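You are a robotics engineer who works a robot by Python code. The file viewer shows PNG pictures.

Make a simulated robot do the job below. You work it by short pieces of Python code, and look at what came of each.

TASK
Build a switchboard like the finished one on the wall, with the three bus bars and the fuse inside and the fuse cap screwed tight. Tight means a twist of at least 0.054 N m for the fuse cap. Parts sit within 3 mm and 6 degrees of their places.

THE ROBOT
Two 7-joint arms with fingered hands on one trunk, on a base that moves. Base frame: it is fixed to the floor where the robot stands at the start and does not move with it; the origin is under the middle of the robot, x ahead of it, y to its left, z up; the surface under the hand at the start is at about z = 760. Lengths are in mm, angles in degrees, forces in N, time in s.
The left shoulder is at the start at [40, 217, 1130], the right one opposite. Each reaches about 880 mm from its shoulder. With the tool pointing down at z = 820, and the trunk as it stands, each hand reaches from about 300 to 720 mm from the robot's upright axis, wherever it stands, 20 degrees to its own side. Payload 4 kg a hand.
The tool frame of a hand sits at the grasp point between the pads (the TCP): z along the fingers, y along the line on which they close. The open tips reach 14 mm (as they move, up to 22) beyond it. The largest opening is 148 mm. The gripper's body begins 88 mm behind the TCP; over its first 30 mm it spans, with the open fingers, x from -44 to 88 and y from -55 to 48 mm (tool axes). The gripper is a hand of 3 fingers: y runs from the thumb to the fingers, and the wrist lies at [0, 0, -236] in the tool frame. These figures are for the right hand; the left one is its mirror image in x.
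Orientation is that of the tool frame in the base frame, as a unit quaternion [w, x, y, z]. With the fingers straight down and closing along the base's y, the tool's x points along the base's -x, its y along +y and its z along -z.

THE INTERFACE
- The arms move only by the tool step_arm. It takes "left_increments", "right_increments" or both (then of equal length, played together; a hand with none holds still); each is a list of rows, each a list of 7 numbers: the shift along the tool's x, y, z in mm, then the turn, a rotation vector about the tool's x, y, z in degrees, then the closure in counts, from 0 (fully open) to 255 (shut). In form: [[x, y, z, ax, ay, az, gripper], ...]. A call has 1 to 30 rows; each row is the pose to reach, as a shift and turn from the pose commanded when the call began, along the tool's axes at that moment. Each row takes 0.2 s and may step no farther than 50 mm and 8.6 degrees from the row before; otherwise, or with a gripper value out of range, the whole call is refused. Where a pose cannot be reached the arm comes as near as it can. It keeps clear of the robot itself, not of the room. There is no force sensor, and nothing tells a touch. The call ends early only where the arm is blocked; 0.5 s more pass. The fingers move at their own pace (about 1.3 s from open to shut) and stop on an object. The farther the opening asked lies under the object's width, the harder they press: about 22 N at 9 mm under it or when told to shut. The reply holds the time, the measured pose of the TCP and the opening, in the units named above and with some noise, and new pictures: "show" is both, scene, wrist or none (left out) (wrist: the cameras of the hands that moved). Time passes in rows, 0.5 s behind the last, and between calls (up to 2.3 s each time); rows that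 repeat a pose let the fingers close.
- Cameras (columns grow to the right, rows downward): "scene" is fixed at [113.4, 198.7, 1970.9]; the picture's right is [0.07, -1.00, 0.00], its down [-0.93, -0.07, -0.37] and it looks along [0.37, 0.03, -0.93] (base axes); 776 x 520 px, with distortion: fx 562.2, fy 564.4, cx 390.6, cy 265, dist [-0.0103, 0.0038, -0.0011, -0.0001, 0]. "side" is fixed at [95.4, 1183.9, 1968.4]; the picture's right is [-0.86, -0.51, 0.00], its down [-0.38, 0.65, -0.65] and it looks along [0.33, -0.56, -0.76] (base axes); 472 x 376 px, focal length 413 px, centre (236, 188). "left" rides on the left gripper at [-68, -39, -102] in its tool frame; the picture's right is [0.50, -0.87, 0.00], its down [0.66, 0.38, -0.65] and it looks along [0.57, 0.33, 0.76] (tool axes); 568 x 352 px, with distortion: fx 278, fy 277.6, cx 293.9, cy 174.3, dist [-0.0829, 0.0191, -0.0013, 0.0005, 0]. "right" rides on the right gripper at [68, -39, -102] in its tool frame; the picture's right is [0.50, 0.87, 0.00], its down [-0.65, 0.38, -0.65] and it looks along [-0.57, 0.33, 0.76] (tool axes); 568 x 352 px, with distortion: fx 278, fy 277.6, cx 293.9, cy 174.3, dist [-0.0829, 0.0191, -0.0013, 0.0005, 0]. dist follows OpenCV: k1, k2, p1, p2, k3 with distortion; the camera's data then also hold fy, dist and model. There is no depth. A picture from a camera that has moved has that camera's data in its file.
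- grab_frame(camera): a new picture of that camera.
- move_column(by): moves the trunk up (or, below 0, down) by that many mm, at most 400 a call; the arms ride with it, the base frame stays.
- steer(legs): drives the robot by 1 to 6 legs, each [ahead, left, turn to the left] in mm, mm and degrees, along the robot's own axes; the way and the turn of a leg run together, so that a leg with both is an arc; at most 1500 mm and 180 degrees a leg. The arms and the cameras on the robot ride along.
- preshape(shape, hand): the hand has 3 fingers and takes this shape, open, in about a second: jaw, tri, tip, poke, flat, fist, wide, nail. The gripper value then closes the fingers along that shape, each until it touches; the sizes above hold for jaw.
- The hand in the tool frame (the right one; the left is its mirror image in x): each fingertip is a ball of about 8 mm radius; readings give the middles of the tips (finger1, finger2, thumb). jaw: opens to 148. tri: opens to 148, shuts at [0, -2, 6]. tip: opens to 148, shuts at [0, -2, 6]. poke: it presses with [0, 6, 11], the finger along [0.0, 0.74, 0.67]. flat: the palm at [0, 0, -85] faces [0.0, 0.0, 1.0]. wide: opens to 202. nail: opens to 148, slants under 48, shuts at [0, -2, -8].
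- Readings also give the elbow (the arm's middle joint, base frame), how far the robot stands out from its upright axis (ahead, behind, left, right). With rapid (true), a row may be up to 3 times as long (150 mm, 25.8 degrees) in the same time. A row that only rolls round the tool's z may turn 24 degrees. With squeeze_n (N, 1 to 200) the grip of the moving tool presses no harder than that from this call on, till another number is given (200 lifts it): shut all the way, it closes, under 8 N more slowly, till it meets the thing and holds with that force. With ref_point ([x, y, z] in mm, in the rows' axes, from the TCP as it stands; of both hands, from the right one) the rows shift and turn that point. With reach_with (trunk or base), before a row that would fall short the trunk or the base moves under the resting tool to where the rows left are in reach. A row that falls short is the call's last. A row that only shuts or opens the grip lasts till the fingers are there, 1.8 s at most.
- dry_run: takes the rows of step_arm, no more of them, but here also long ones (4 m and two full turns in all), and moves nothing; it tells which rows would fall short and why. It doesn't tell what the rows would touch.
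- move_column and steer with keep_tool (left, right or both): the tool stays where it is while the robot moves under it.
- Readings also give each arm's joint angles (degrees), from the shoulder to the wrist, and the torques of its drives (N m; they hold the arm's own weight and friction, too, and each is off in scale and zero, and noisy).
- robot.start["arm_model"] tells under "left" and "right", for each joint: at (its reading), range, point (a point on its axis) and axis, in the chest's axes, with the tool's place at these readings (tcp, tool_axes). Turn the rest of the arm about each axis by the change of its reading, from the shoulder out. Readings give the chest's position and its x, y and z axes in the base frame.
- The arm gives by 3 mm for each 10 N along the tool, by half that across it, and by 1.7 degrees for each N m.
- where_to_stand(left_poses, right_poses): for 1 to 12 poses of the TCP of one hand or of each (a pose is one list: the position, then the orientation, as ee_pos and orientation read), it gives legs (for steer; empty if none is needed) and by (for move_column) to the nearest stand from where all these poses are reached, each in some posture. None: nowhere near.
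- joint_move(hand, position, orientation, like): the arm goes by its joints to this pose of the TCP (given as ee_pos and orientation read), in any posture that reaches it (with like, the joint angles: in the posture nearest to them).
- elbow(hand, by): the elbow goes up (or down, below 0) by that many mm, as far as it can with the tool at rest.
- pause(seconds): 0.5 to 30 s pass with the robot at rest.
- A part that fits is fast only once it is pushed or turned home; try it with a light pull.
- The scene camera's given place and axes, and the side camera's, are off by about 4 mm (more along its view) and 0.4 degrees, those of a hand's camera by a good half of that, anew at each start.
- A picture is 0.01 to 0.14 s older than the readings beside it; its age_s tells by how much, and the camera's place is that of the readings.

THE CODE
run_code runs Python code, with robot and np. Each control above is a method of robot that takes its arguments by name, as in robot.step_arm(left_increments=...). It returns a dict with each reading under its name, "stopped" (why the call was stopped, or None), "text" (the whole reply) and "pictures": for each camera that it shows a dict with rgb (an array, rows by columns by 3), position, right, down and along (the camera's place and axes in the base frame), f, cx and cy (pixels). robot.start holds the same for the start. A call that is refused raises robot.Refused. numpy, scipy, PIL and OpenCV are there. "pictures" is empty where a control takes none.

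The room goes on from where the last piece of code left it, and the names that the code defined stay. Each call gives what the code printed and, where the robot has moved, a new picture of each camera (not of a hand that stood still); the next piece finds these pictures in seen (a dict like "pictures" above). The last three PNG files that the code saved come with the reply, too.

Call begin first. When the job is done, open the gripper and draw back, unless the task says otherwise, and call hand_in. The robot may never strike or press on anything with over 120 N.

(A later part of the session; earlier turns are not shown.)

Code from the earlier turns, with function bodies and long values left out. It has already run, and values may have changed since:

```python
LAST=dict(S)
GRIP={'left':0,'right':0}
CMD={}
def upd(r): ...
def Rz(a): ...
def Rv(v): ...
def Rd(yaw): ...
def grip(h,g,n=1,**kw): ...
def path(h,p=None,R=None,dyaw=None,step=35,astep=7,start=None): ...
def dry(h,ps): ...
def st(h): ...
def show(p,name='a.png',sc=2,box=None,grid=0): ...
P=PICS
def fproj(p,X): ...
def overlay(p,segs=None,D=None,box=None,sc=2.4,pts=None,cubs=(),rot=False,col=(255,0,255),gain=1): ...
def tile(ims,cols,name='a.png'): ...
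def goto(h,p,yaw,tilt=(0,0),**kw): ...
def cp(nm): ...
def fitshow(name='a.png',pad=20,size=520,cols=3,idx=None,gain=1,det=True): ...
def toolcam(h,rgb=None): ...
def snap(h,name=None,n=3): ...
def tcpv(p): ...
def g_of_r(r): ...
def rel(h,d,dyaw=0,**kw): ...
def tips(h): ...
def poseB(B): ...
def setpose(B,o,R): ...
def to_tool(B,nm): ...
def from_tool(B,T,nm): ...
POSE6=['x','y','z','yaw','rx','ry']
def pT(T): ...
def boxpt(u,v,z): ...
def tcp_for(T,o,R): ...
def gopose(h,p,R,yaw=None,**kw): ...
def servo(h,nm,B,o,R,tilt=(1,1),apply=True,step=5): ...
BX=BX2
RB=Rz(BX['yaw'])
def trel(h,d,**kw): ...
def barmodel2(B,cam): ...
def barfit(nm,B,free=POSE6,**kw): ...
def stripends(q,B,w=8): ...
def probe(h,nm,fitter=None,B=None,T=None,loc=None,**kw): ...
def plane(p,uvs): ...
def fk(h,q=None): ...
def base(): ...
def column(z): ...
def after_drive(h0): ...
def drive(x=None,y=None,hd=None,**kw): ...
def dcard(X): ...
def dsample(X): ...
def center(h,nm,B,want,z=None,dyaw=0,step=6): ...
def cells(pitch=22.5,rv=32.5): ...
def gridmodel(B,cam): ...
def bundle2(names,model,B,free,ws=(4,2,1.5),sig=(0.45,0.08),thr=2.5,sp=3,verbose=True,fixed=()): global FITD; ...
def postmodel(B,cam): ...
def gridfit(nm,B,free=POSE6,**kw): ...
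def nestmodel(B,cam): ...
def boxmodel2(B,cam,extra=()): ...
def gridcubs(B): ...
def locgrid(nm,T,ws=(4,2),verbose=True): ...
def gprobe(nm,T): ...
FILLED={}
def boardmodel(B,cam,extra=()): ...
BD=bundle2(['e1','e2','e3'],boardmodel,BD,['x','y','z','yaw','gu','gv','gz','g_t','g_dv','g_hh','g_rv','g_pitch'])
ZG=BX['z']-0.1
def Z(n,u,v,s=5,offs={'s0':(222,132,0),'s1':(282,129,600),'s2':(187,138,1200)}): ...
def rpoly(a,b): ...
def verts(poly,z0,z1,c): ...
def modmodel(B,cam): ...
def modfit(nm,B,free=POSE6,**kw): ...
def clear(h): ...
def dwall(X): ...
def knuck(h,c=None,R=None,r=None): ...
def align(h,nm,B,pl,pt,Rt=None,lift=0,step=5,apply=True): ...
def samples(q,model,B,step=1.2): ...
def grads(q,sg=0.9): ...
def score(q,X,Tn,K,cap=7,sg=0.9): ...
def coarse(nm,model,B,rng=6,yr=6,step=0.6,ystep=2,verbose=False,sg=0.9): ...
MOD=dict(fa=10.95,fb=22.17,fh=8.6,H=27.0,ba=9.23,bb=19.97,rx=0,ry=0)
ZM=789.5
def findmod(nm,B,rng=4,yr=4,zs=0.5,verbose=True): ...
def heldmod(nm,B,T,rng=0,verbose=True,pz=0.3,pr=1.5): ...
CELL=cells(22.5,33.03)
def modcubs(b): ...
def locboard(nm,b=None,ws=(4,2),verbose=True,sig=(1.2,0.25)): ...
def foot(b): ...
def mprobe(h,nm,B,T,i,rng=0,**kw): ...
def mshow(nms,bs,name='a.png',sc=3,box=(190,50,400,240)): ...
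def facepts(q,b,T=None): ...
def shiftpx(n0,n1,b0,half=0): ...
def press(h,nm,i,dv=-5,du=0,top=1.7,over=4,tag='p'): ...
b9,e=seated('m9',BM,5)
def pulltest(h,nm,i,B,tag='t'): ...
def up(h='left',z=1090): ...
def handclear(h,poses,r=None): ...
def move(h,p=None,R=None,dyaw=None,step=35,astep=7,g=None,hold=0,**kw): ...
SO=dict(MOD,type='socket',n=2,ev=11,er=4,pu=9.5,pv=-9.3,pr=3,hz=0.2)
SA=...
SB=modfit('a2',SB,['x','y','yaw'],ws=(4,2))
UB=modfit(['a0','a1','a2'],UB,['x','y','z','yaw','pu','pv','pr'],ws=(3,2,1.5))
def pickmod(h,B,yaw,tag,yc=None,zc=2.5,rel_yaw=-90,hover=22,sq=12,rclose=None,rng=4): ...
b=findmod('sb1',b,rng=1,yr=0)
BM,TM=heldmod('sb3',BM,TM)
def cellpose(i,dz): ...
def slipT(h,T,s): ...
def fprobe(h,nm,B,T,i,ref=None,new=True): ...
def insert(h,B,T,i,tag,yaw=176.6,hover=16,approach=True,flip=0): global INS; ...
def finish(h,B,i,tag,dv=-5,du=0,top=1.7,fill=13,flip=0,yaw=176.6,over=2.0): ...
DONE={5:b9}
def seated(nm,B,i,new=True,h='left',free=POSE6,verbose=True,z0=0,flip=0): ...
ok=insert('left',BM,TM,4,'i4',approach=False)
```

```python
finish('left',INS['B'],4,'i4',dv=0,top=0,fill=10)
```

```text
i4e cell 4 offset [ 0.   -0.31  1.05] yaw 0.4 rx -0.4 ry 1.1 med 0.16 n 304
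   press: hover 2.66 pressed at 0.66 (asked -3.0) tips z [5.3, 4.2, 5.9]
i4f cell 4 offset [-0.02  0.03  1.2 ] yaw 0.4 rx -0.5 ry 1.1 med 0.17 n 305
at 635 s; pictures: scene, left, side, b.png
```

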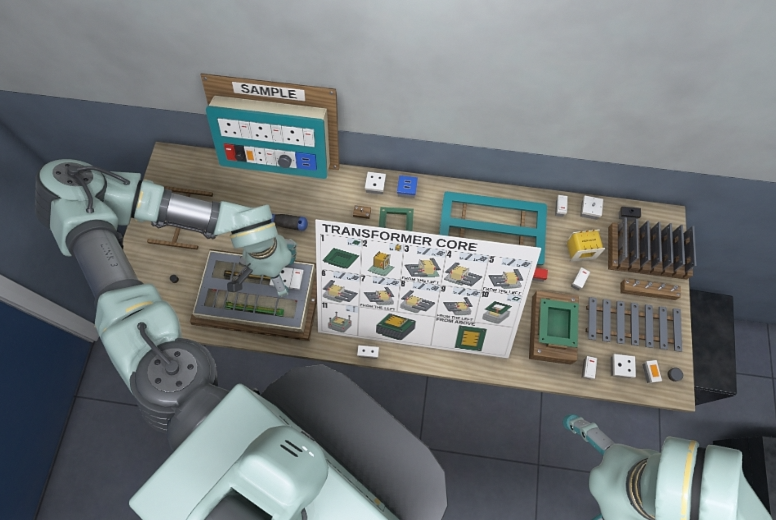

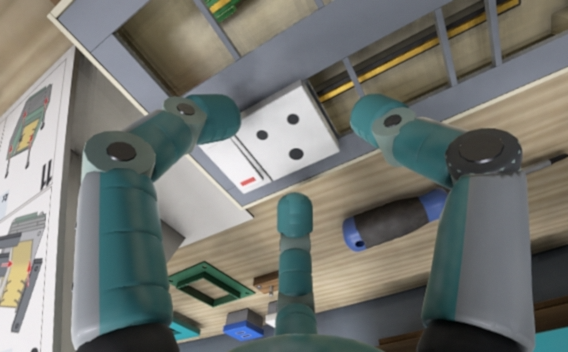

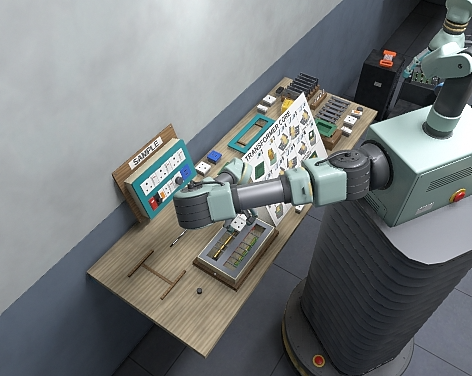

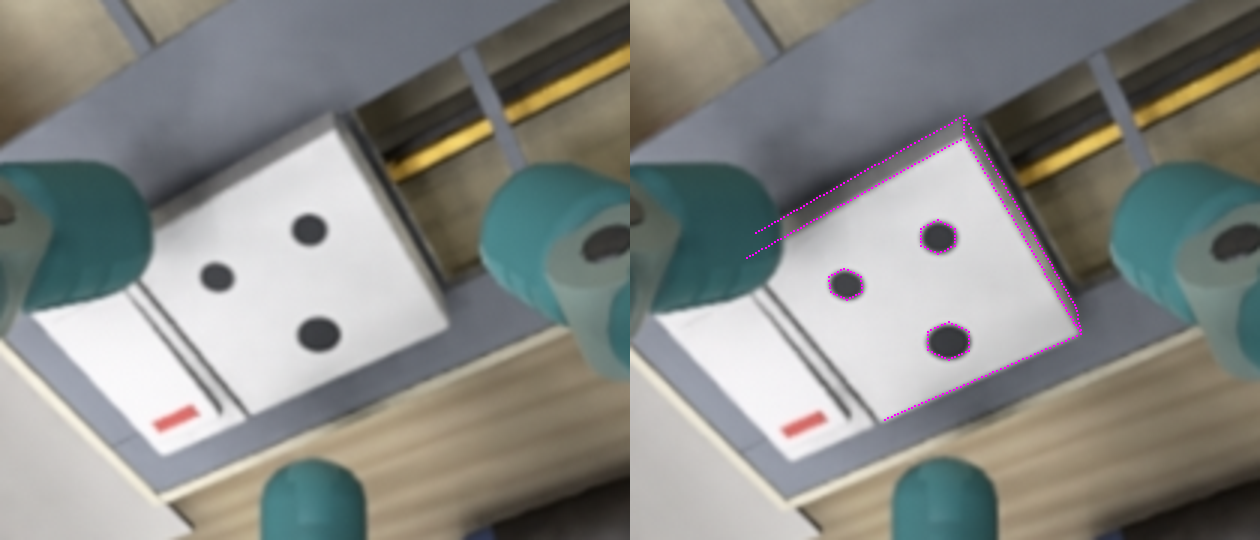

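```python
def pulltest(h,nm,i,B,tag='t',flip=0):
    off=tcpv(nm)[0]-P[nm]['cmd'][0]; u,v,n=CELL[i]; R=CMD[h][1]; c=boxpt(u,v,ZG+14.8)-R[:,1]*(14 if n==1 else 12); pc=CMD[h][0].copy()
    grip(h,g_of_r(44),2); move(h,c+[0,0,12]-off,step=10); 
    if n==2: 
        c=boxpt(u,v,ZG+14.8)-R[:,1]*8; move(h,c+[0,0,12]-off,step=10)
    grip(h,g_of_r(38),2); move(h,c-off,step=3)
    grip(h,g_of_r(27),3,squeeze_n=6); b0,e0=seated(tag+'0',B,i,h=h,z0=1,flip=flip,verbose=False)
    rel(h,[0,0,3.5],step=1); snap(h,tag+'1'); locboard(tag+'1',None,sig=(3,2),verbose=False); b1,e1=seated(tag+'1',B,i,h=h,new=False,z0=1,flip=flip,verbose=False)
    print('   pull: module moved against the grid by',e1-e0,' box rose by %.1f'%(P[tag+'0']['dx'][2]-P[tag+'1']['dx'][2]))
    rel(h,[0,0,-3.5],step=1); grip(h,g_of_r(37),2); rel(h,[0,0,18],step=6)
pulltest('left','i4f',4,INS['B'])
```

```text
pull: module moved against the grid by [-0.04 -0.03  0.03]  box rose by 1.8
at 658 s; pictures: scene, side
```

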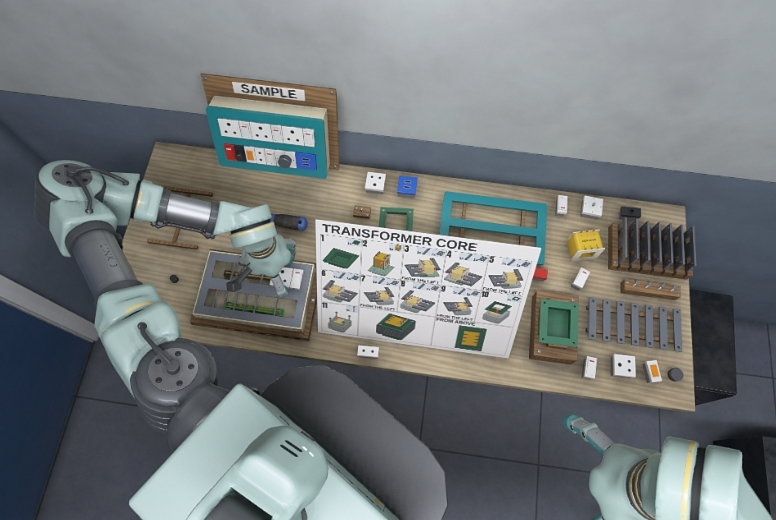

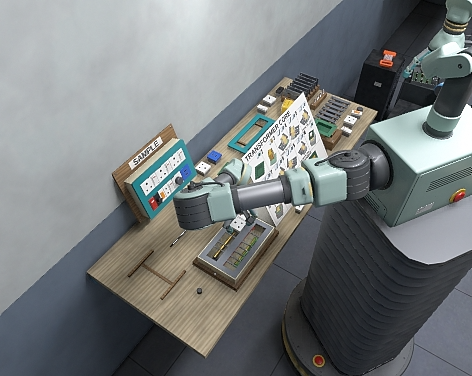

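```python
rel('left',[0,30,70],step=15); goto('left',[520,560,1000],90); goto('left',[540,520,1120],-30); column(1270); drive(36,205,-38)
goto('left',[700,260,1140],-80); clear('left'); upd(robot.elbow(hand='left',by=40)); st('left')
o,R=poseB(UB); wn=Rz(-3.5)@np.array([0,1.,0]); Rg=Rv(-6*wn)@Rd(UB['yaw']); 
for z in (1020,920,850):
    gopose('left',[745,212,z],Rg); clear('left')
st('left')
```

```text
base [ 39.7 202.  -38.1] edge gap 295.004
   clearance: card 199 (palm), wall 72 (palm), sample 156 (palm) q [100.0, 63.9, -84.6, 86.8, -134.8, 132.2, -156.9]
left p [ 700.6  257.7 1141.2] yaw -80.0 tilt [-0.18  0.15] err [ 0.6 -2.3  1.2] [ 0.15  0.18 -0.02] w 58.5 
   q [115.8, 63.1, -108.0, 86.8, -118.8, 118.1, -149.4] elbow [537.1, 486.0, 1342.9] chest [42.1, 200.1, 1269.6] base [39.7, 201.8, -38.1]
   clearance: card 153 (cam), wall 36 (palm), sample 109 (palm) q [97.5, 57.8, -104.8, 81.9, -118.4, 94.6, -148.8]
   clearance: card 132 (cam), wall 37 (palm), sample 103 (palm) q [84.7, 55.6, -103.3, 77.9, -117.9, 81.5, -143.4]
   clearance: card 94 (elbow), wall 34 (palm), sample 100 (fore) q [76.0, 51.8, -102.0, 70.6, -116.5, 72.9, -142.3]
left p [744.9 209.8 849.2] yaw -92.4 tilt [ 5.74 -0.36] err [-0.1 -2.2 -0.8] [ 0.02  0.24 -0.18] w 58.7 
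   q [76.0, 51.8, -102.0, 70.6, -116.5, 72.9, -142.3] elbow [559.9, 412.8, 1204.3] chest [42.2, 199.8, 1269.7] base [39.7, 201.8, -38.1]
at 678 s; pictures: scene, right, left, side
```

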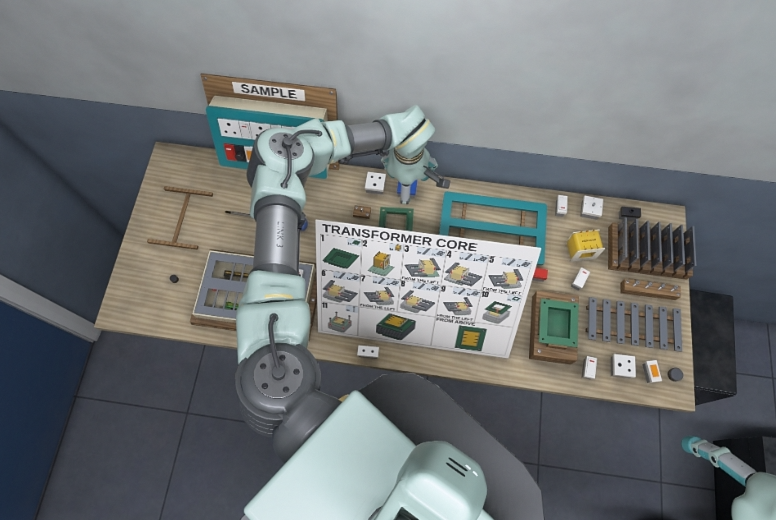

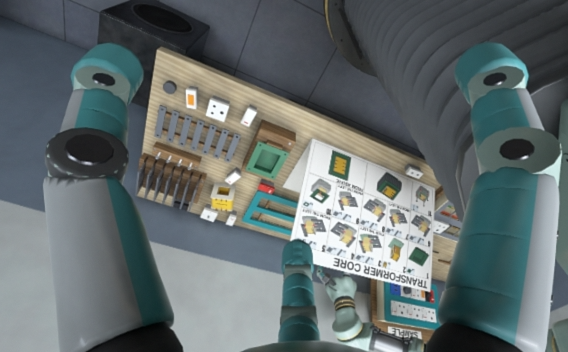

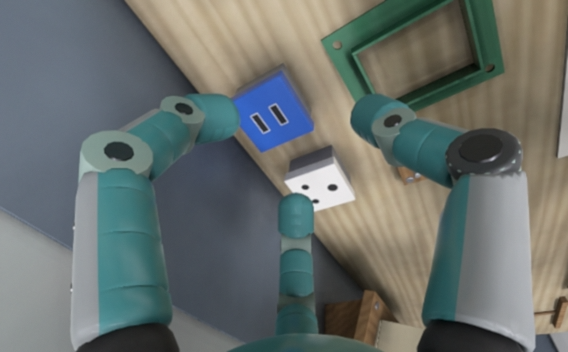

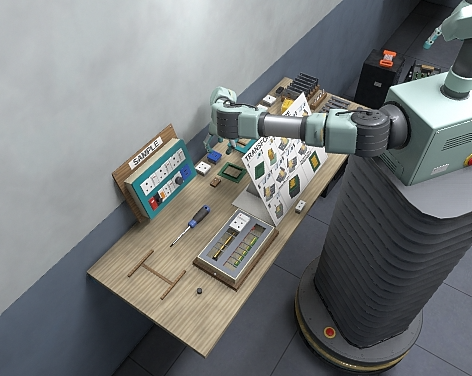

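```python
def Rgrasp(B,rel_yaw,tilt):
    R=Rd(B['yaw']+rel_yaw); return Rv(tilt*np.cross(R[:,2],R[:,1]))@R
def pickmod(h,B,yaw,tag,yc=None,dz=4.0,rel_yaw=-90,hover=22,sq=12,rclose=None,rng=4,tilt=0,ropen=38,lift=15):
    n=B['n']; yc=(5.0 if n==1 else -2.0) if yc is None else yc; rclose=(11.5 if n==1 else 25) if rclose is None else rclose
    o,R=poseB(B); Rg=Rgrasp(B,rel_yaw,tilt); pl=(0,0,-dz); pt=np.array([0,yc,6.])
    if abs(GRIP[h]-g_of_r(ropen))>1: grip(h,g_of_r(ropen),3)
    gopose(h,o+pl-Rg@pt+[0,0,hover],Rg,yaw=yaw,step=15); clear(h)
    snap(h,tag+'0'); b=findmod(tag+'0',B,rng=rng,zs=0.8); err=P[tag+'0']['tcp']-CMD[h][0]
    if np.abs(err).max()>3.5 or b['_med']>0.45: fitshow(); raise RuntimeError('check: %s'%err)
    align(h,tag+'0',b,pl,pt,Rgrasp(b,rel_yaw,tilt),lift=6); rel(h,[0,0,-6],step=3)
    for k in range(2):
        snap(h,tag+'1'); b=findmod(tag+'1',b,rng=2,yr=2,zs=0.8,verbose=False); T=to_tool(b,tag+'1'); e=T[0]+T[1]@pl-pt; print('   grasp error',e,'med %.2f'%b['_med'])
        if np.abs(e).max()<1.3 or k: break
        align(h,tag+'1',b,pl,pt)
    clear(h)
    grip(h,g_of_r(rclose),3,squeeze_n=5); grip(h,g_of_r(rclose),3,squeeze_n=sq); tips(h); snap(h,tag+'2'); b,T=heldmod(tag+'2',b,T,rng=5,verbose=False); pT(T)
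    rel(h,np.array([0,0,lift])-(CMD[h][1][:,2]*[1,1,0])*lift,step=4); snap(h,tag+'3'); b,T=heldmod(tag+'3',b,T,rng=2)
    q=cp(tag+'3'); s,k,c=modmodel(b,q['position'])
    tile([show(tag+j,None,2.2,(190,50,400,240)) for j in '12']+[overlay(q,s[[x is not None for x in k]],None,(190,50,400,240),2.2,cubs=c)],3)
    return b,T
print(Rgrasp(UB,0,6)[:,2])
UB.update(z=ZM,pu=8.8,pv=7.45,pr=3.9)
BM,TM=pickmod('left',UB,-92,'ub',yc=3,rel_yaw=0,tilt=6,rclose=21,dz=4.3)
```

```text
[ 0.1  -0.   -0.99]
   clearance: card 61 (elbow), wall 9 (palm), sample 89 (fore) q [71.0, 45.8, -100.2, 55.8, -111.5, 68.8, -150.4]
fit n [506] med [0.18] x=772.83(0.05) y=209.87(0.05) yaw=-92.41(0.08) z=788.63(0.10)
   grasp error [0.03 1.69 0.71] med 0.17
   grasp error [-0.48  0.57 -0.2 ] med 0.15
   clearance: card 47 (elbow), wall 11 (palm), sample 87 (fore) q [68.3, 44.5, -99.5, 52.8, -110.6, 66.4, -151.0]
  w 45.8 tips [[-27.3, 13.6, 5.0], [28.1, 14.5, 6.6], [-0.7, -26.6, 3.9]] r [30.5  31.62 26.61] tcp-cmd [-0.73 -1.18  0.37]
   in tool: o [0.28 1.98 0.76] rot [-6.19  0.67  0.06]
fit n [390] med [0.18] x=770.43(0.04) y=211.75(0.05) z=806.10(0.08) yaw=-92.55(0.09) rx=-0.71(0.11) ry=0.00(0.10)
   in tool: o [0.11 2.1  0.36] rot [-6.51  0.11 -0.06]
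at 689 s; pictures: scene, left, side, a.png
```

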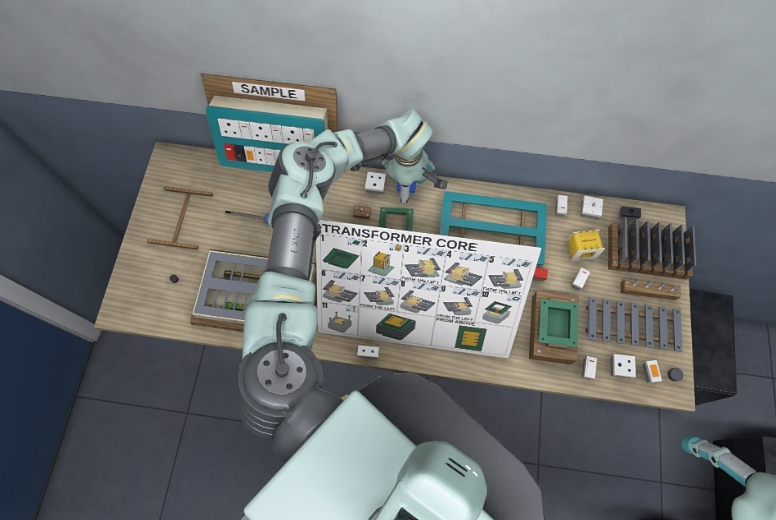

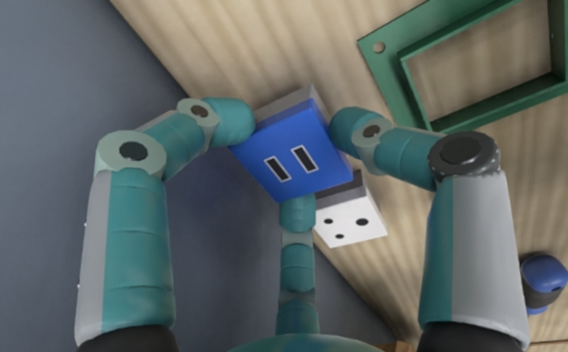

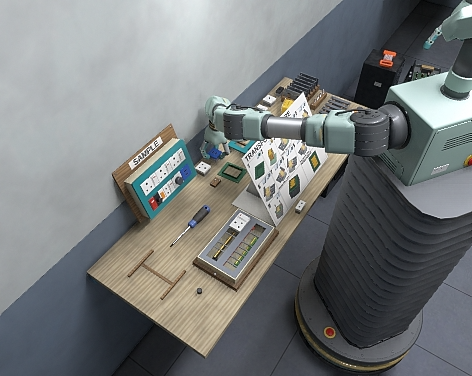

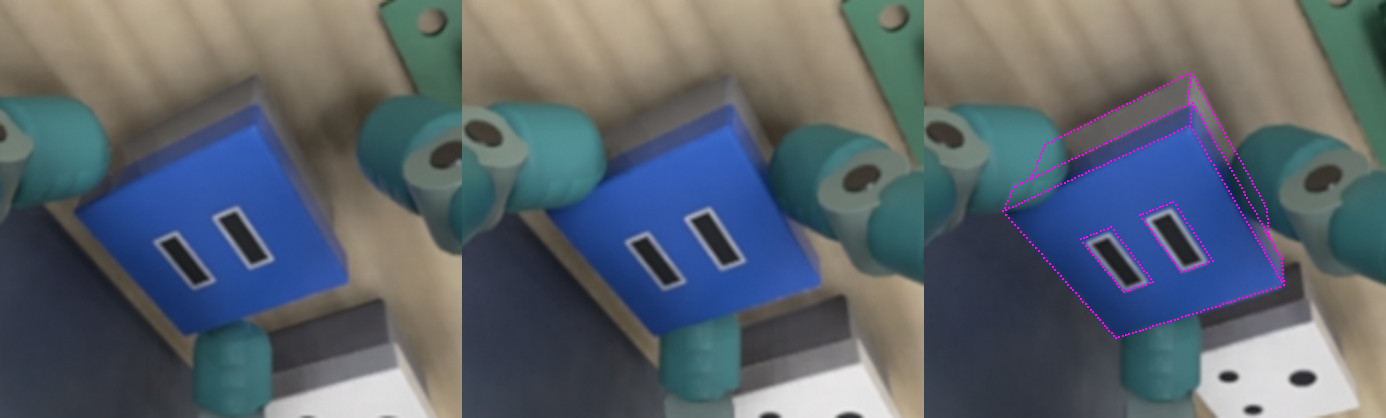

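```python
rel('left',[-20,0,50],step=12); rel('left',[-10,10,130],step=25); rel('left',[-10,20,140],step=30); clear('left')
move('left',[520,520,1110]); clear('left'); move('left',[450,490,950]); clear('left')
ok=insert('left',BM,TM,12,'i12',yaw=-93); print(ok); clear('left')
```

```text
clearance: card 201 (palm), wall 52 (palm), sample 148 (palm) q [113.2, 61.3, -107.4, 85.9, -120.5, 110.8, -157.2]
   clearance: card 174 (palm), wall 280 (palm), sample 251 (palm) q [84.7, 119.8, -73.5, 128.8, -122.8, 114.7, -172.8]
   clearance: card 104 (palm), wall 348 (palm), sample 268 (palm) q [91.3, 122.3, -115.9, 142.2, -141.1, 86.6, -145.4]
   clearance: card 46 (palm), wall 354 (palm), sample 246 (palm) q [79.3, 102.5, -133.0, 138.1, -159.2, 64.2, -109.4]
fit n [399] med [0.24] x=444.07(0.05) y=450.87(0.05) z=848.43(0.08) yaw=-93.28(0.10) rx=0.47(0.13) ry=-0.06(0.11)
   in tool: o [0.09 2.9  0.9 ] rot [-5.95  0.06  0.32]
i12a vis-cmd [ 0.53  1.01 -0.58] foot [ 0.54  2.07 14.96] yaw 0.2 rx 0.4 ry 0.0 slip px [0. 0.] cc 1.00
   servo: err (box axes) [ 0.55  1.87 10.46] rot to go [-0.42 -0.03 -0.24]
i12b vis-cmd [-0.07  0.86 -0.43] foot [-0.65 -0.21  4.65] yaw 0.2 rx -0.1 ry -0.0 slip px [0.08 0.08] cc 0.95
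i12c vis-cmd [-0.25  1.47 -0.02] foot [-0.18  0.62  1.91] yaw 0.1 rx -0.1 ry -0.0 slip px [0.08 0.08] cc 0.95
i12c vis-cmd [ 0.04  1.57 -0.19] foot [0.26 0.23 1.4 ] yaw 0.2 rx -0.1 ry -0.0 slip px [0.08 0.08] cc 0.96
i12d0 vis-cmd [0.4  1.72 0.28] foot [ 0.09  0.58 -0.59] yaw 0.2 rx -0.1 ry -0.1 slip px [-0.16  0.92] cc 0.91
i12d1 vis-cmd [ 0.34  1.4  -0.01] foot [ 0.09 -0.28 -2.9 ] yaw 0.2 rx -0.1 ry -0.0 slip px [0.08 0.58] cc 0.68
i12d2 vis-cmd [-0.39  1.29 -0.16] foot [-0.75 -0.07 -7.04] yaw 0.2 rx -0.1 ry -0.1 slip px [-0.09  0.83] cc 0.89
i12d3 vis-cmd [-0.38  1.34 -0.36] foot [ -0.35   0.08 -11.23] yaw 0.2 rx -0.1 ry -0.0 slip px [-0.17  0.91] cc 0.92
i12d4 vis-cmd [-0.5   0.95  1.22] foot [ -0.29  -0.12 -11.62] yaw 0.1 rx -0.2 ry 0.0 slip px [-0.66  1.17] cc 0.91
resistance at foot -11.624703037201812
True
   clearance: card 37 (palm), wall 356 (palm), sample 241 (palm) q [70.5, 96.0, -132.1, 134.0, -163.9, 57.5, -98.5]
at 716 s; pictures: scene, left, side, a.png
```

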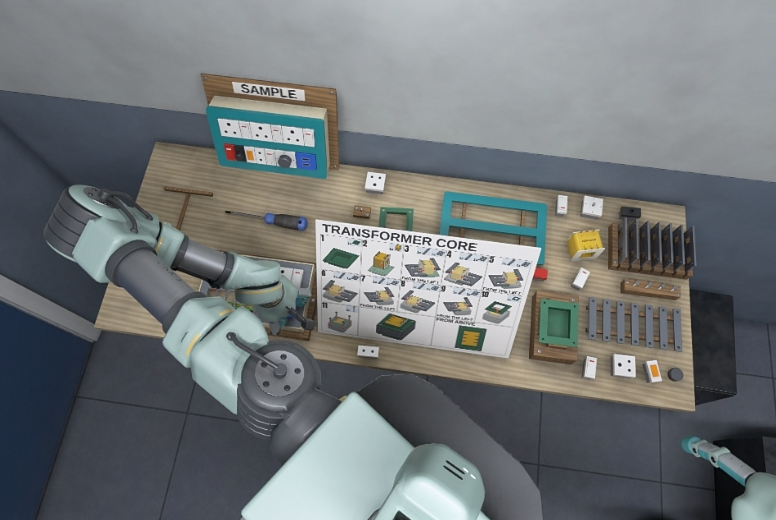

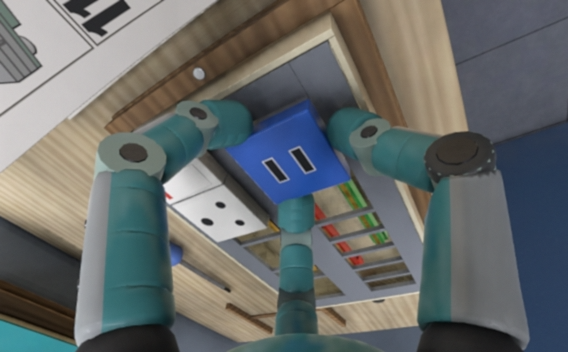

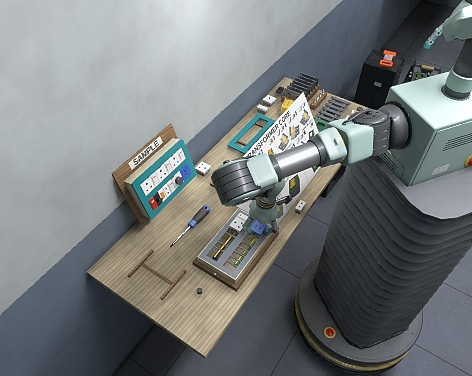

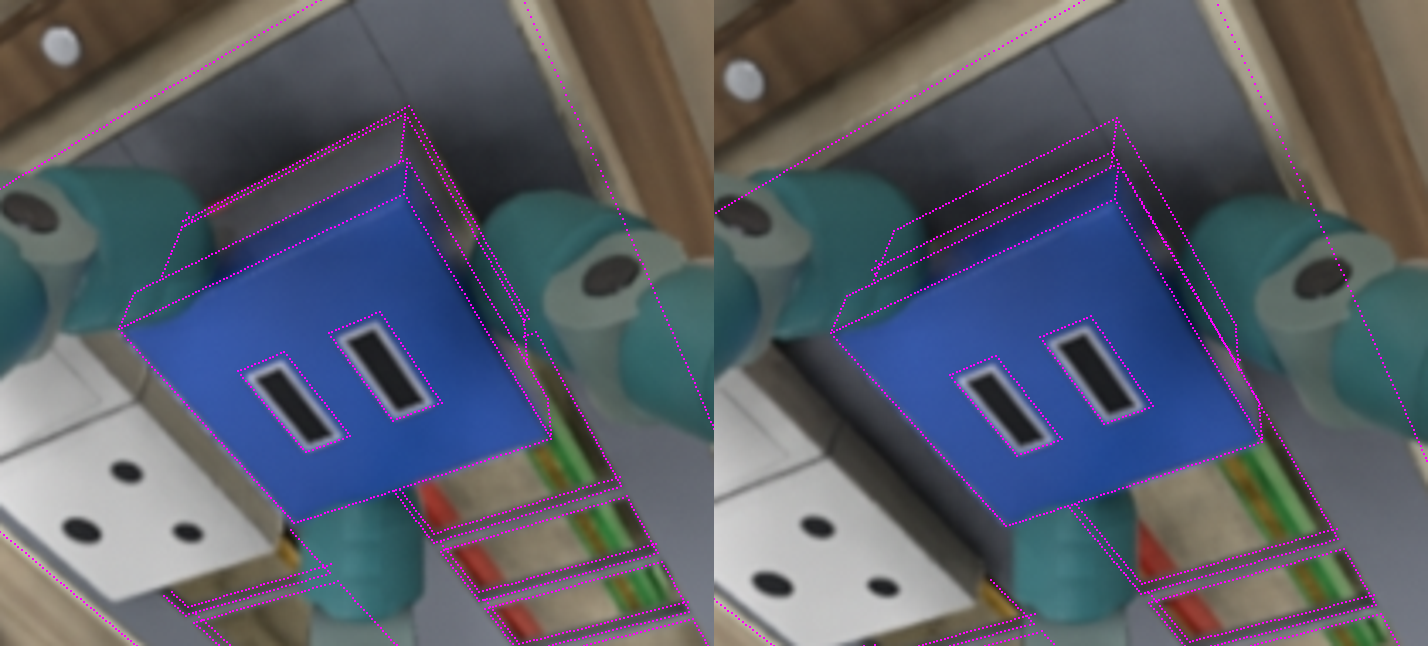

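```python
finish('left',INS['B'],12,'i12',dv=0,top=0,fill=10,yaw=-93.4,over=3); clear('left')
pulltest('left','i12f',12,INS['B'])
```

```text
i12e cell 12 offset [-0.07  0.6   0.21] yaw 0.0 rx 0.2 ry 0.2 med 0.18 n 325
   press: hover 3.59 pressed at 0.8 (asked -4.0) tips z [4.9, 6.1, 6.5]
i12f cell 12 offset [-0.48  0.37  0.2 ] yaw -0.0 rx 0.1 ry 0.2 med 0.20 n 326
   clearance: card 44 (palm), wall 347 (palm), sample 237 (palm) q [67.4, 99.7, -121.2, 133.4, -146.3, 59.7, -114.3]
   pull: module moved against the grid by [ 0.05 -0.03  0.17]  box rose by 2.3
at 744 s; pictures: scene, left, side, b.png
```

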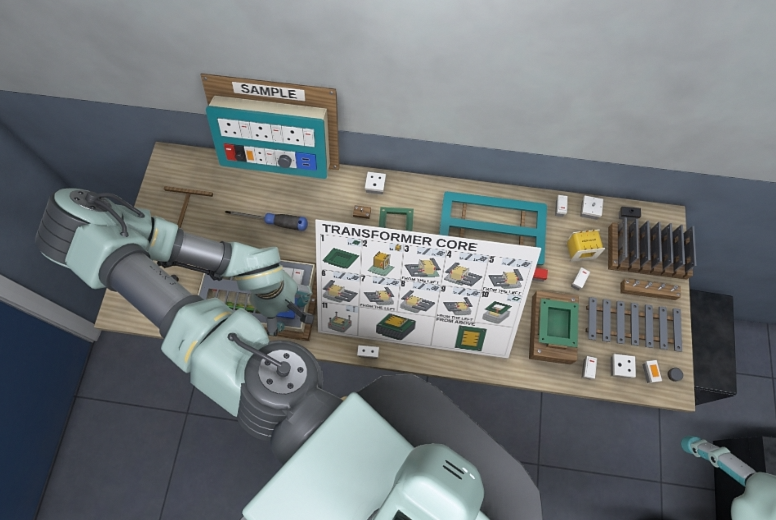

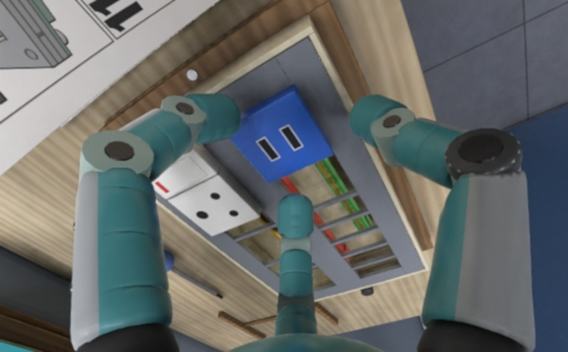

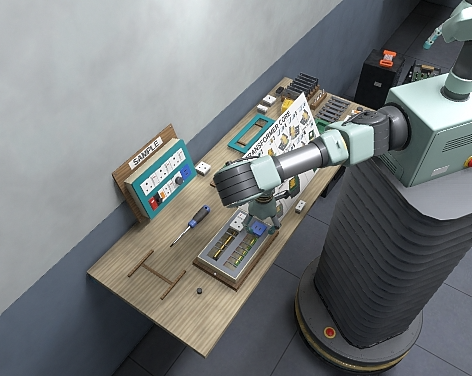

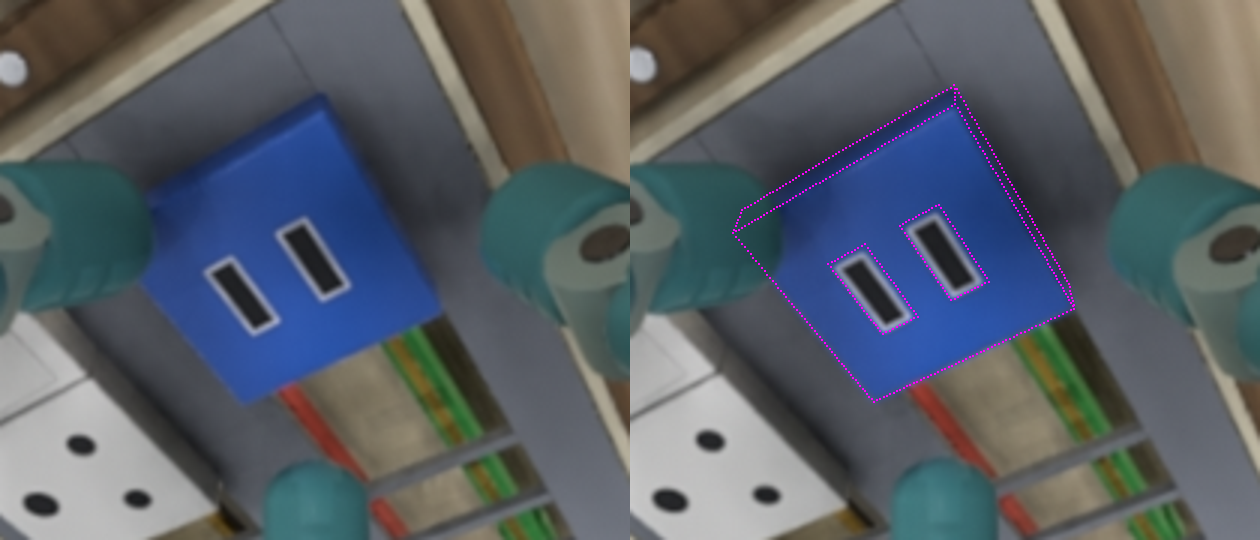

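```python
import inspect
h='left'
rel(h,[0,15,60],step=20); clear(h)
rel(h,[10,0,40],step=25); clear(h)
r=robot.grab_frame(camera='scene'); 
print(r['pictures'].keys())
show(r['pictures']['scene'],'a.png',2.2)
print(base(), LAST['chest position'])
```

```text
clearance: card 72 (palm), wall 352 (palm), sample 258 (palm) q [65.8, 109.6, -108.5, 140.3, -138.0, 68.4, -126.6]
   clearance: card 80 (palm), wall 342 (palm), sample 259 (palm) q [65.0, 113.1, -98.2, 141.6, -130.3, 74.5, -133.9]
dict_keys(['scene'])
[ 39.7 201.8 -38.1] [41.5, 200.7, 1262.9]
at 747 s; pictures: scene, left, side, a.png
```

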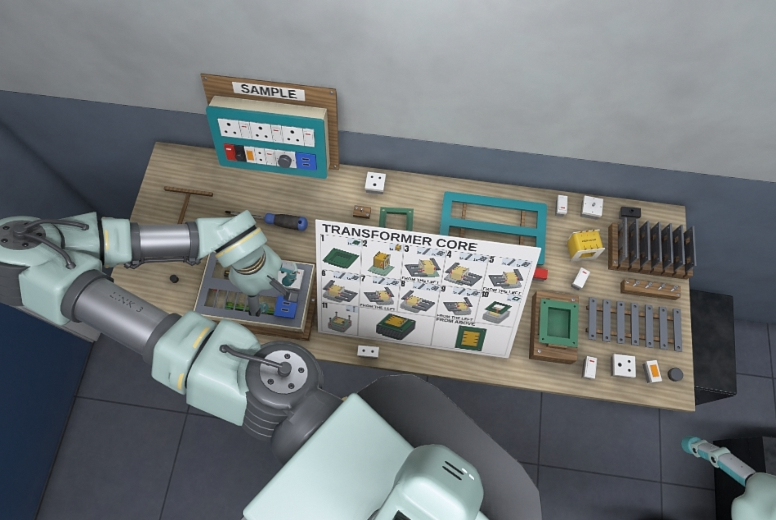

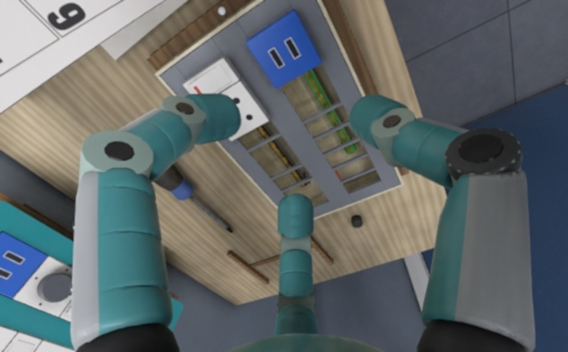

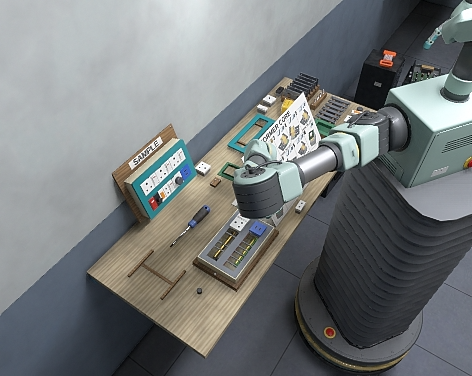

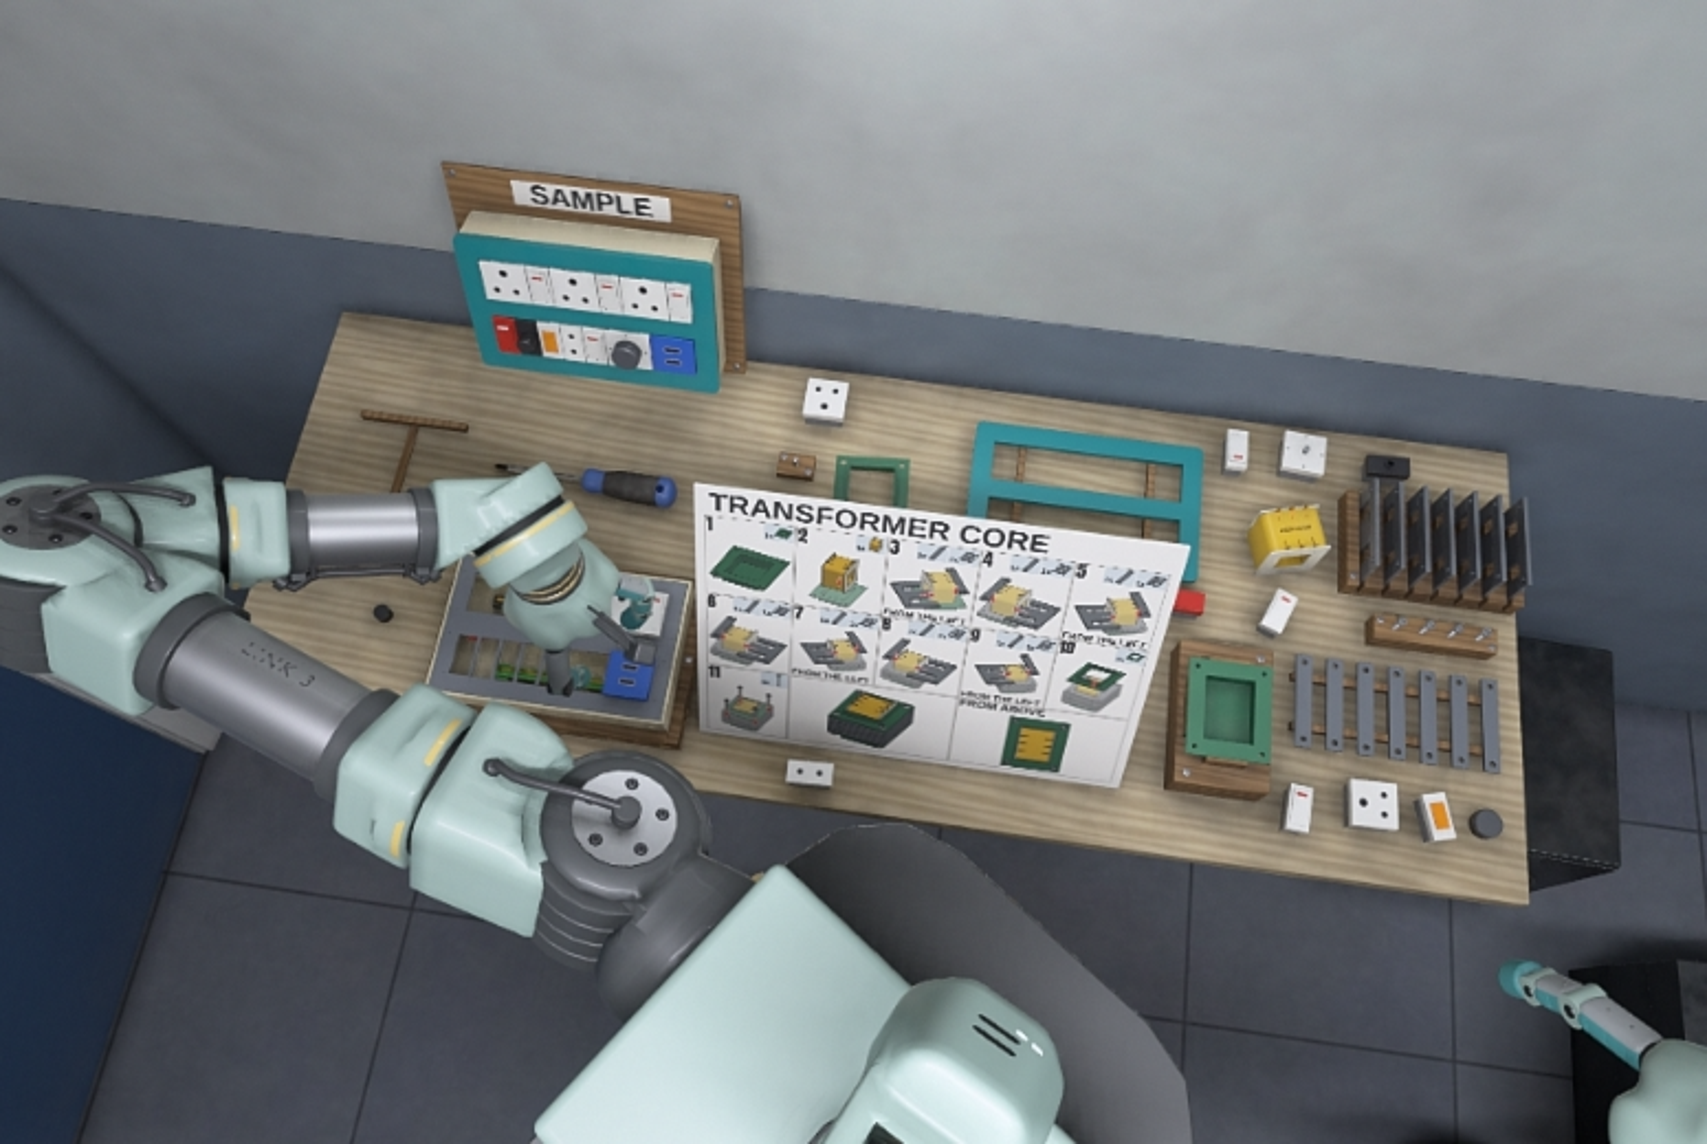

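```python
print(dry(h,path(h,[470,480,1085],step=500)+[(np.array([670,285,1085.]),CMD[h][1]),(np.array([700,285,930.]),CMD[h][1]),(np.array([765,287,800.]),Rgrasp(SA,180,6))])[:600])
print(handclear(h,[(np.array([774,287,790.]),Rgrasp(SA,180,6))]))
```

```text
every row is in reach
left fingertips at the last pose, as now bent (base frame): [[780.0, 254.0, 796.0], [785.0, 318.0, 796.0], [728.0, 289.0, 790.0]]
{'card': (150.7, 'wrist'), 'wall': (11.4, 'palm'), 'sample': (26.0, 'palm')}
at 747 s; pictures: scene, side
```

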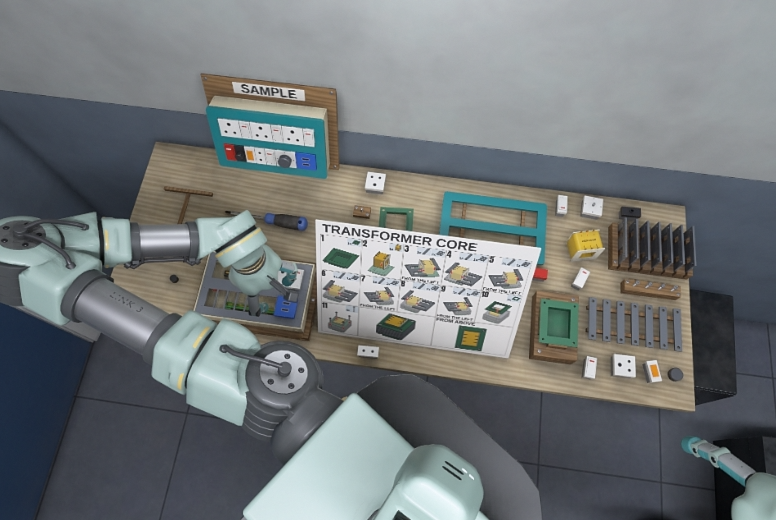

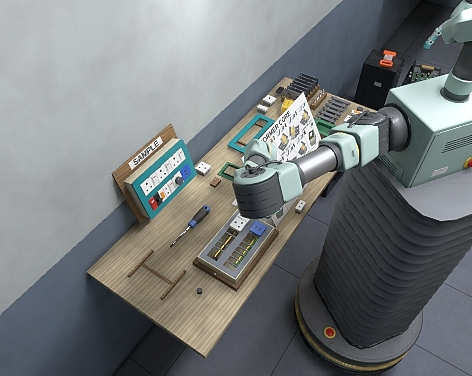

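```python
move(h,[560,475,960]); clear(h)
move(h,[645,450,980]); clear(h)
move(h,[655,330,960]); clear(h)
move(h,[700,285,920]); clear(h)
gopose(h,[750,285,850],Rgrasp(SA,180,6),yaw=-93); clear(h)
snap(h,'sa0'); b=findmod('sa0',SA,rng=5,zs=1.0); fitshow()
```

```text
clearance: card 38 (cam), wall 227 (palm), sample 155 (palm) q [70.8, 104.4, -90.9, 119.7, -119.7, 83.8, -153.6]
   clearance: card 47 (cam), wall 141 (palm), sample 78 (palm) q [70.5, 93.6, -82.2, 103.0, -119.4, 93.7, -163.9]
   clearance: card 49 (cam), wall 125 (palm), sample 65 (palm) q [70.5, 78.2, -80.3, 102.9, -125.9, 98.0, -150.6]
   clearance: card 92 (cam), wall 75 (palm), sample 46 (palm) q [68.7, 67.1, -81.0, 87.8, -126.2, 94.4, -153.1]
   clearance: card 79 (fore), wall 34 (palm), sample 30 (palm) q [61.4, 60.6, -80.0, 73.4, -126.5, 80.1, -153.7]
fit n [360] med [0.11] x=777.20(0.08) y=287.37(0.07) yaw=86.88(0.10) z=788.87(0.19)
at 753 s; pictures: scene, left, side, a.png
```

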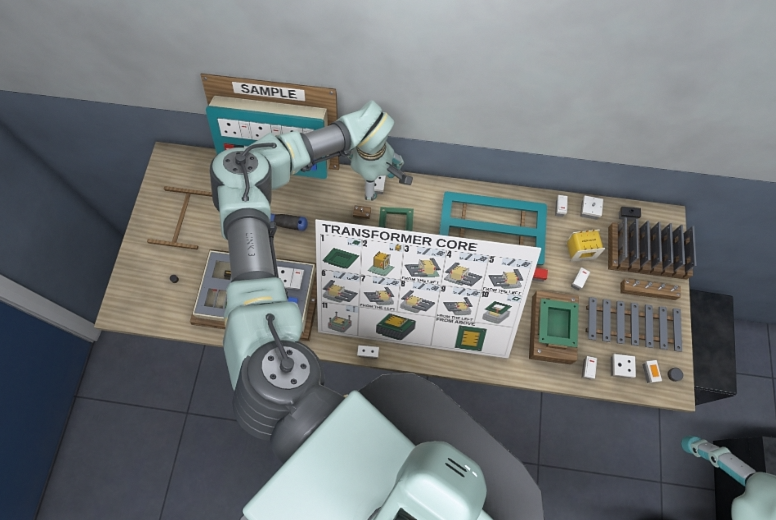

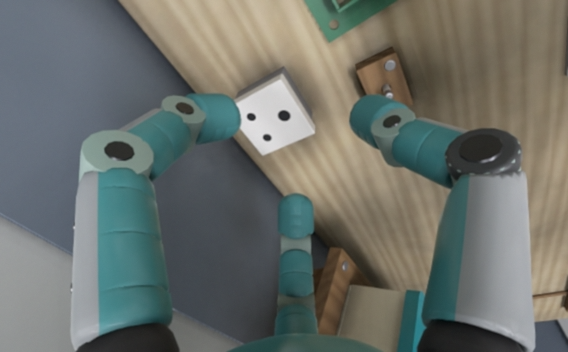

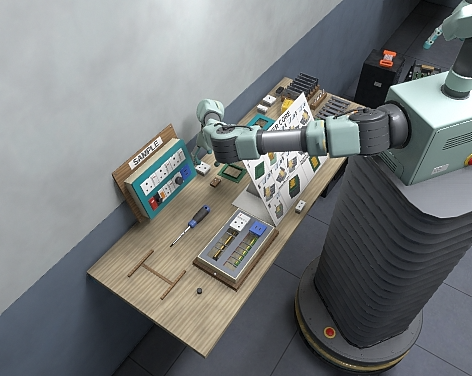

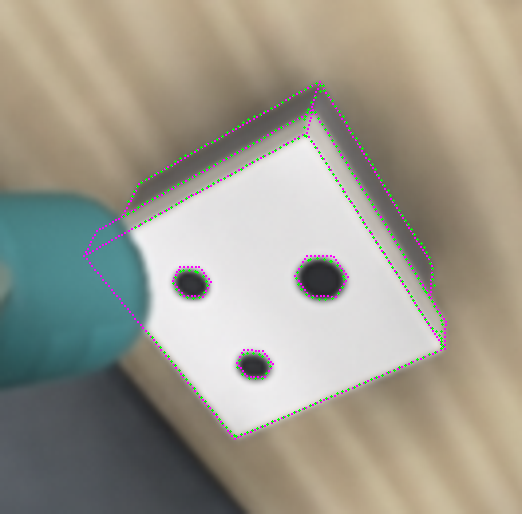

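```python
SA.update({k:b[k] for k in ('x','y','z','yaw')})
BM,TM=pickmod(h,SA,-93,'sa',yc=3,rel_yaw=180,tilt=6,rclose=21)
```

```text
clearance: card 58 (fore), wall 11 (palm), sample 24 (wrist) q [58.8, 55.0, -79.2, 60.1, -123.2, 74.9, -159.3]
fit n [447] med [0.15] x=776.73(0.04) y=287.20(0.05) yaw=86.75(0.07) z=788.32(0.11)
   grasp error [0.58 0.96 0.26] med 0.21
   clearance: card 45 (fore), wall 12 (palm), sample 25 (wrist) q [56.9, 53.0, -78.9, 56.7, -122.3, 72.3, -160.2]
  w 45.3 tips [[-27.0, 14.3, 4.7], [26.6, 14.0, 6.0], [0.4, -25.8, 4.9]] r [30.55 30.06 25.8 ] tcp-cmd [-1.51 -0.28 -0.54]
   in tool: o [-0.61  2.14  1.23] rot [   6.75    0.12 -179.77]
fit n [373] med [0.13] x=774.59(0.05) y=287.14(0.05) z=805.62(0.09) yaw=86.75(0.08) rx=0.90(0.11) ry=-0.24(0.09)
   in tool: o [-0.64  2.4   1.22] rot [   6.8    -0.26 -179.72]
at 763 s; pictures: scene, left, side, a.png
```

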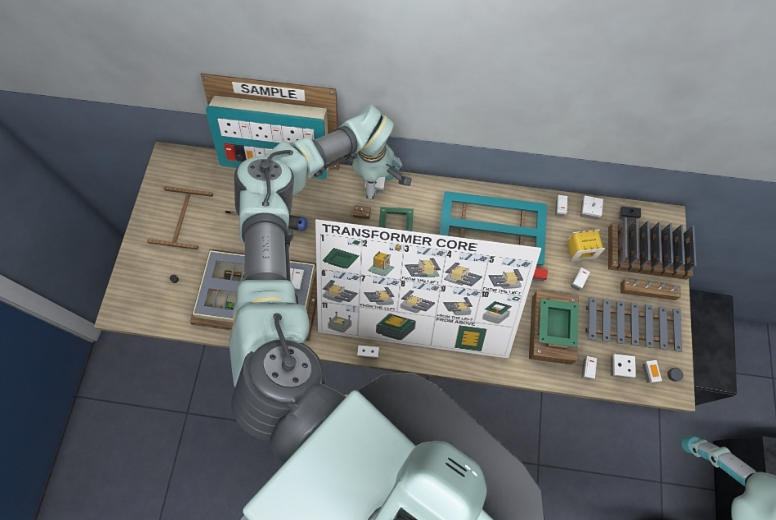

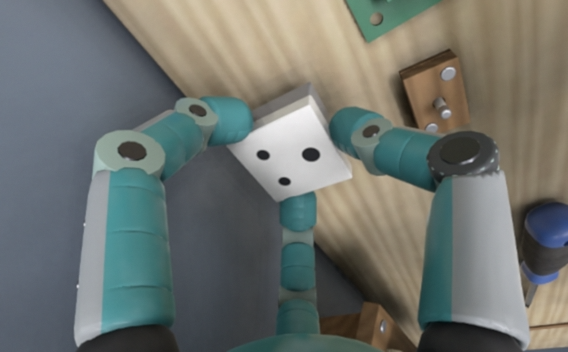

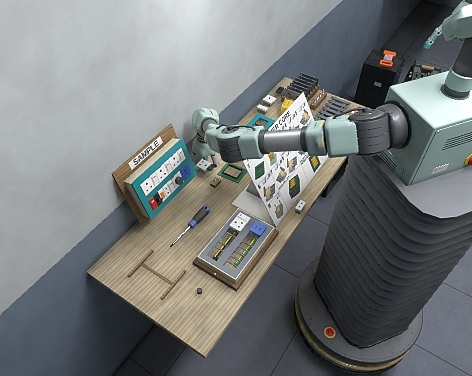

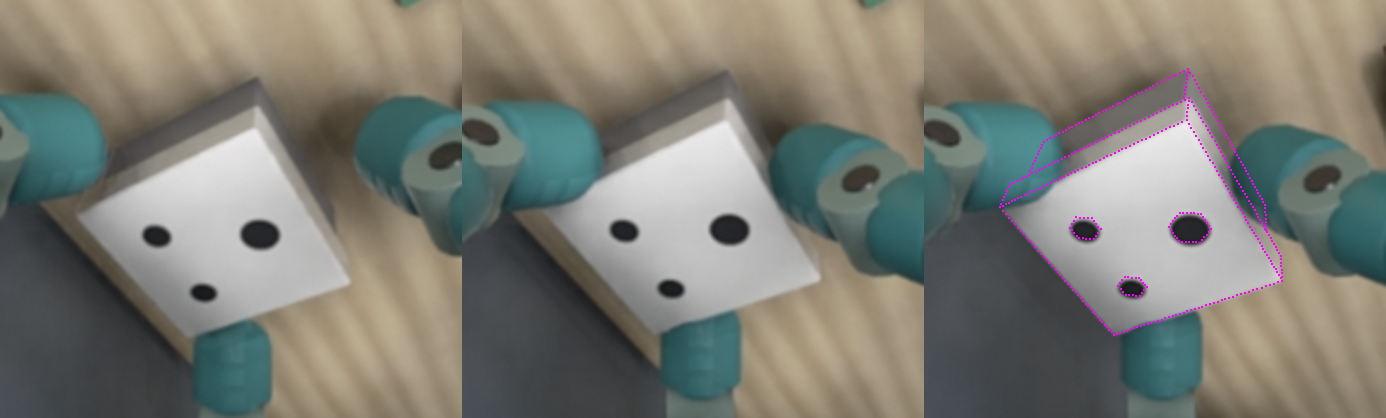

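```python
move(h,[745,285,860],step=20); gopose(h,[700,285,920],Rd(-93),yaw=-93); move(h,[655,330,960]); move(h,[645,450,980]); clear(h)
goto(h,[560,560,960],-50); clear(h)
print(dry(h,[(np.array([480,740,900.]),Rd(-10)),(np.array([450,810,800.]),Rd(-3))])[:500])
```

```text
   clearance: card 47 (cam), wall 141 (palm), sample 78 (palm) q [68.8, 93.7, -80.7, 102.8, -119.4, 93.7, -163.7]
   clearance: card 95 (cam), wall 229 (palm), sample 158 (palm) q [71.7, 112.7, -93.3, 110.9, -113.9, 81.5, -127.4]
every row is in reach
left fingertips at the last pose, as now bent (base frame): [[478.0, 824.0, 796.0], [424.0, 827.0, 795.0], [448.0, 785.0, 797.0]]
at 770 s; pictures: scene, left, side
```

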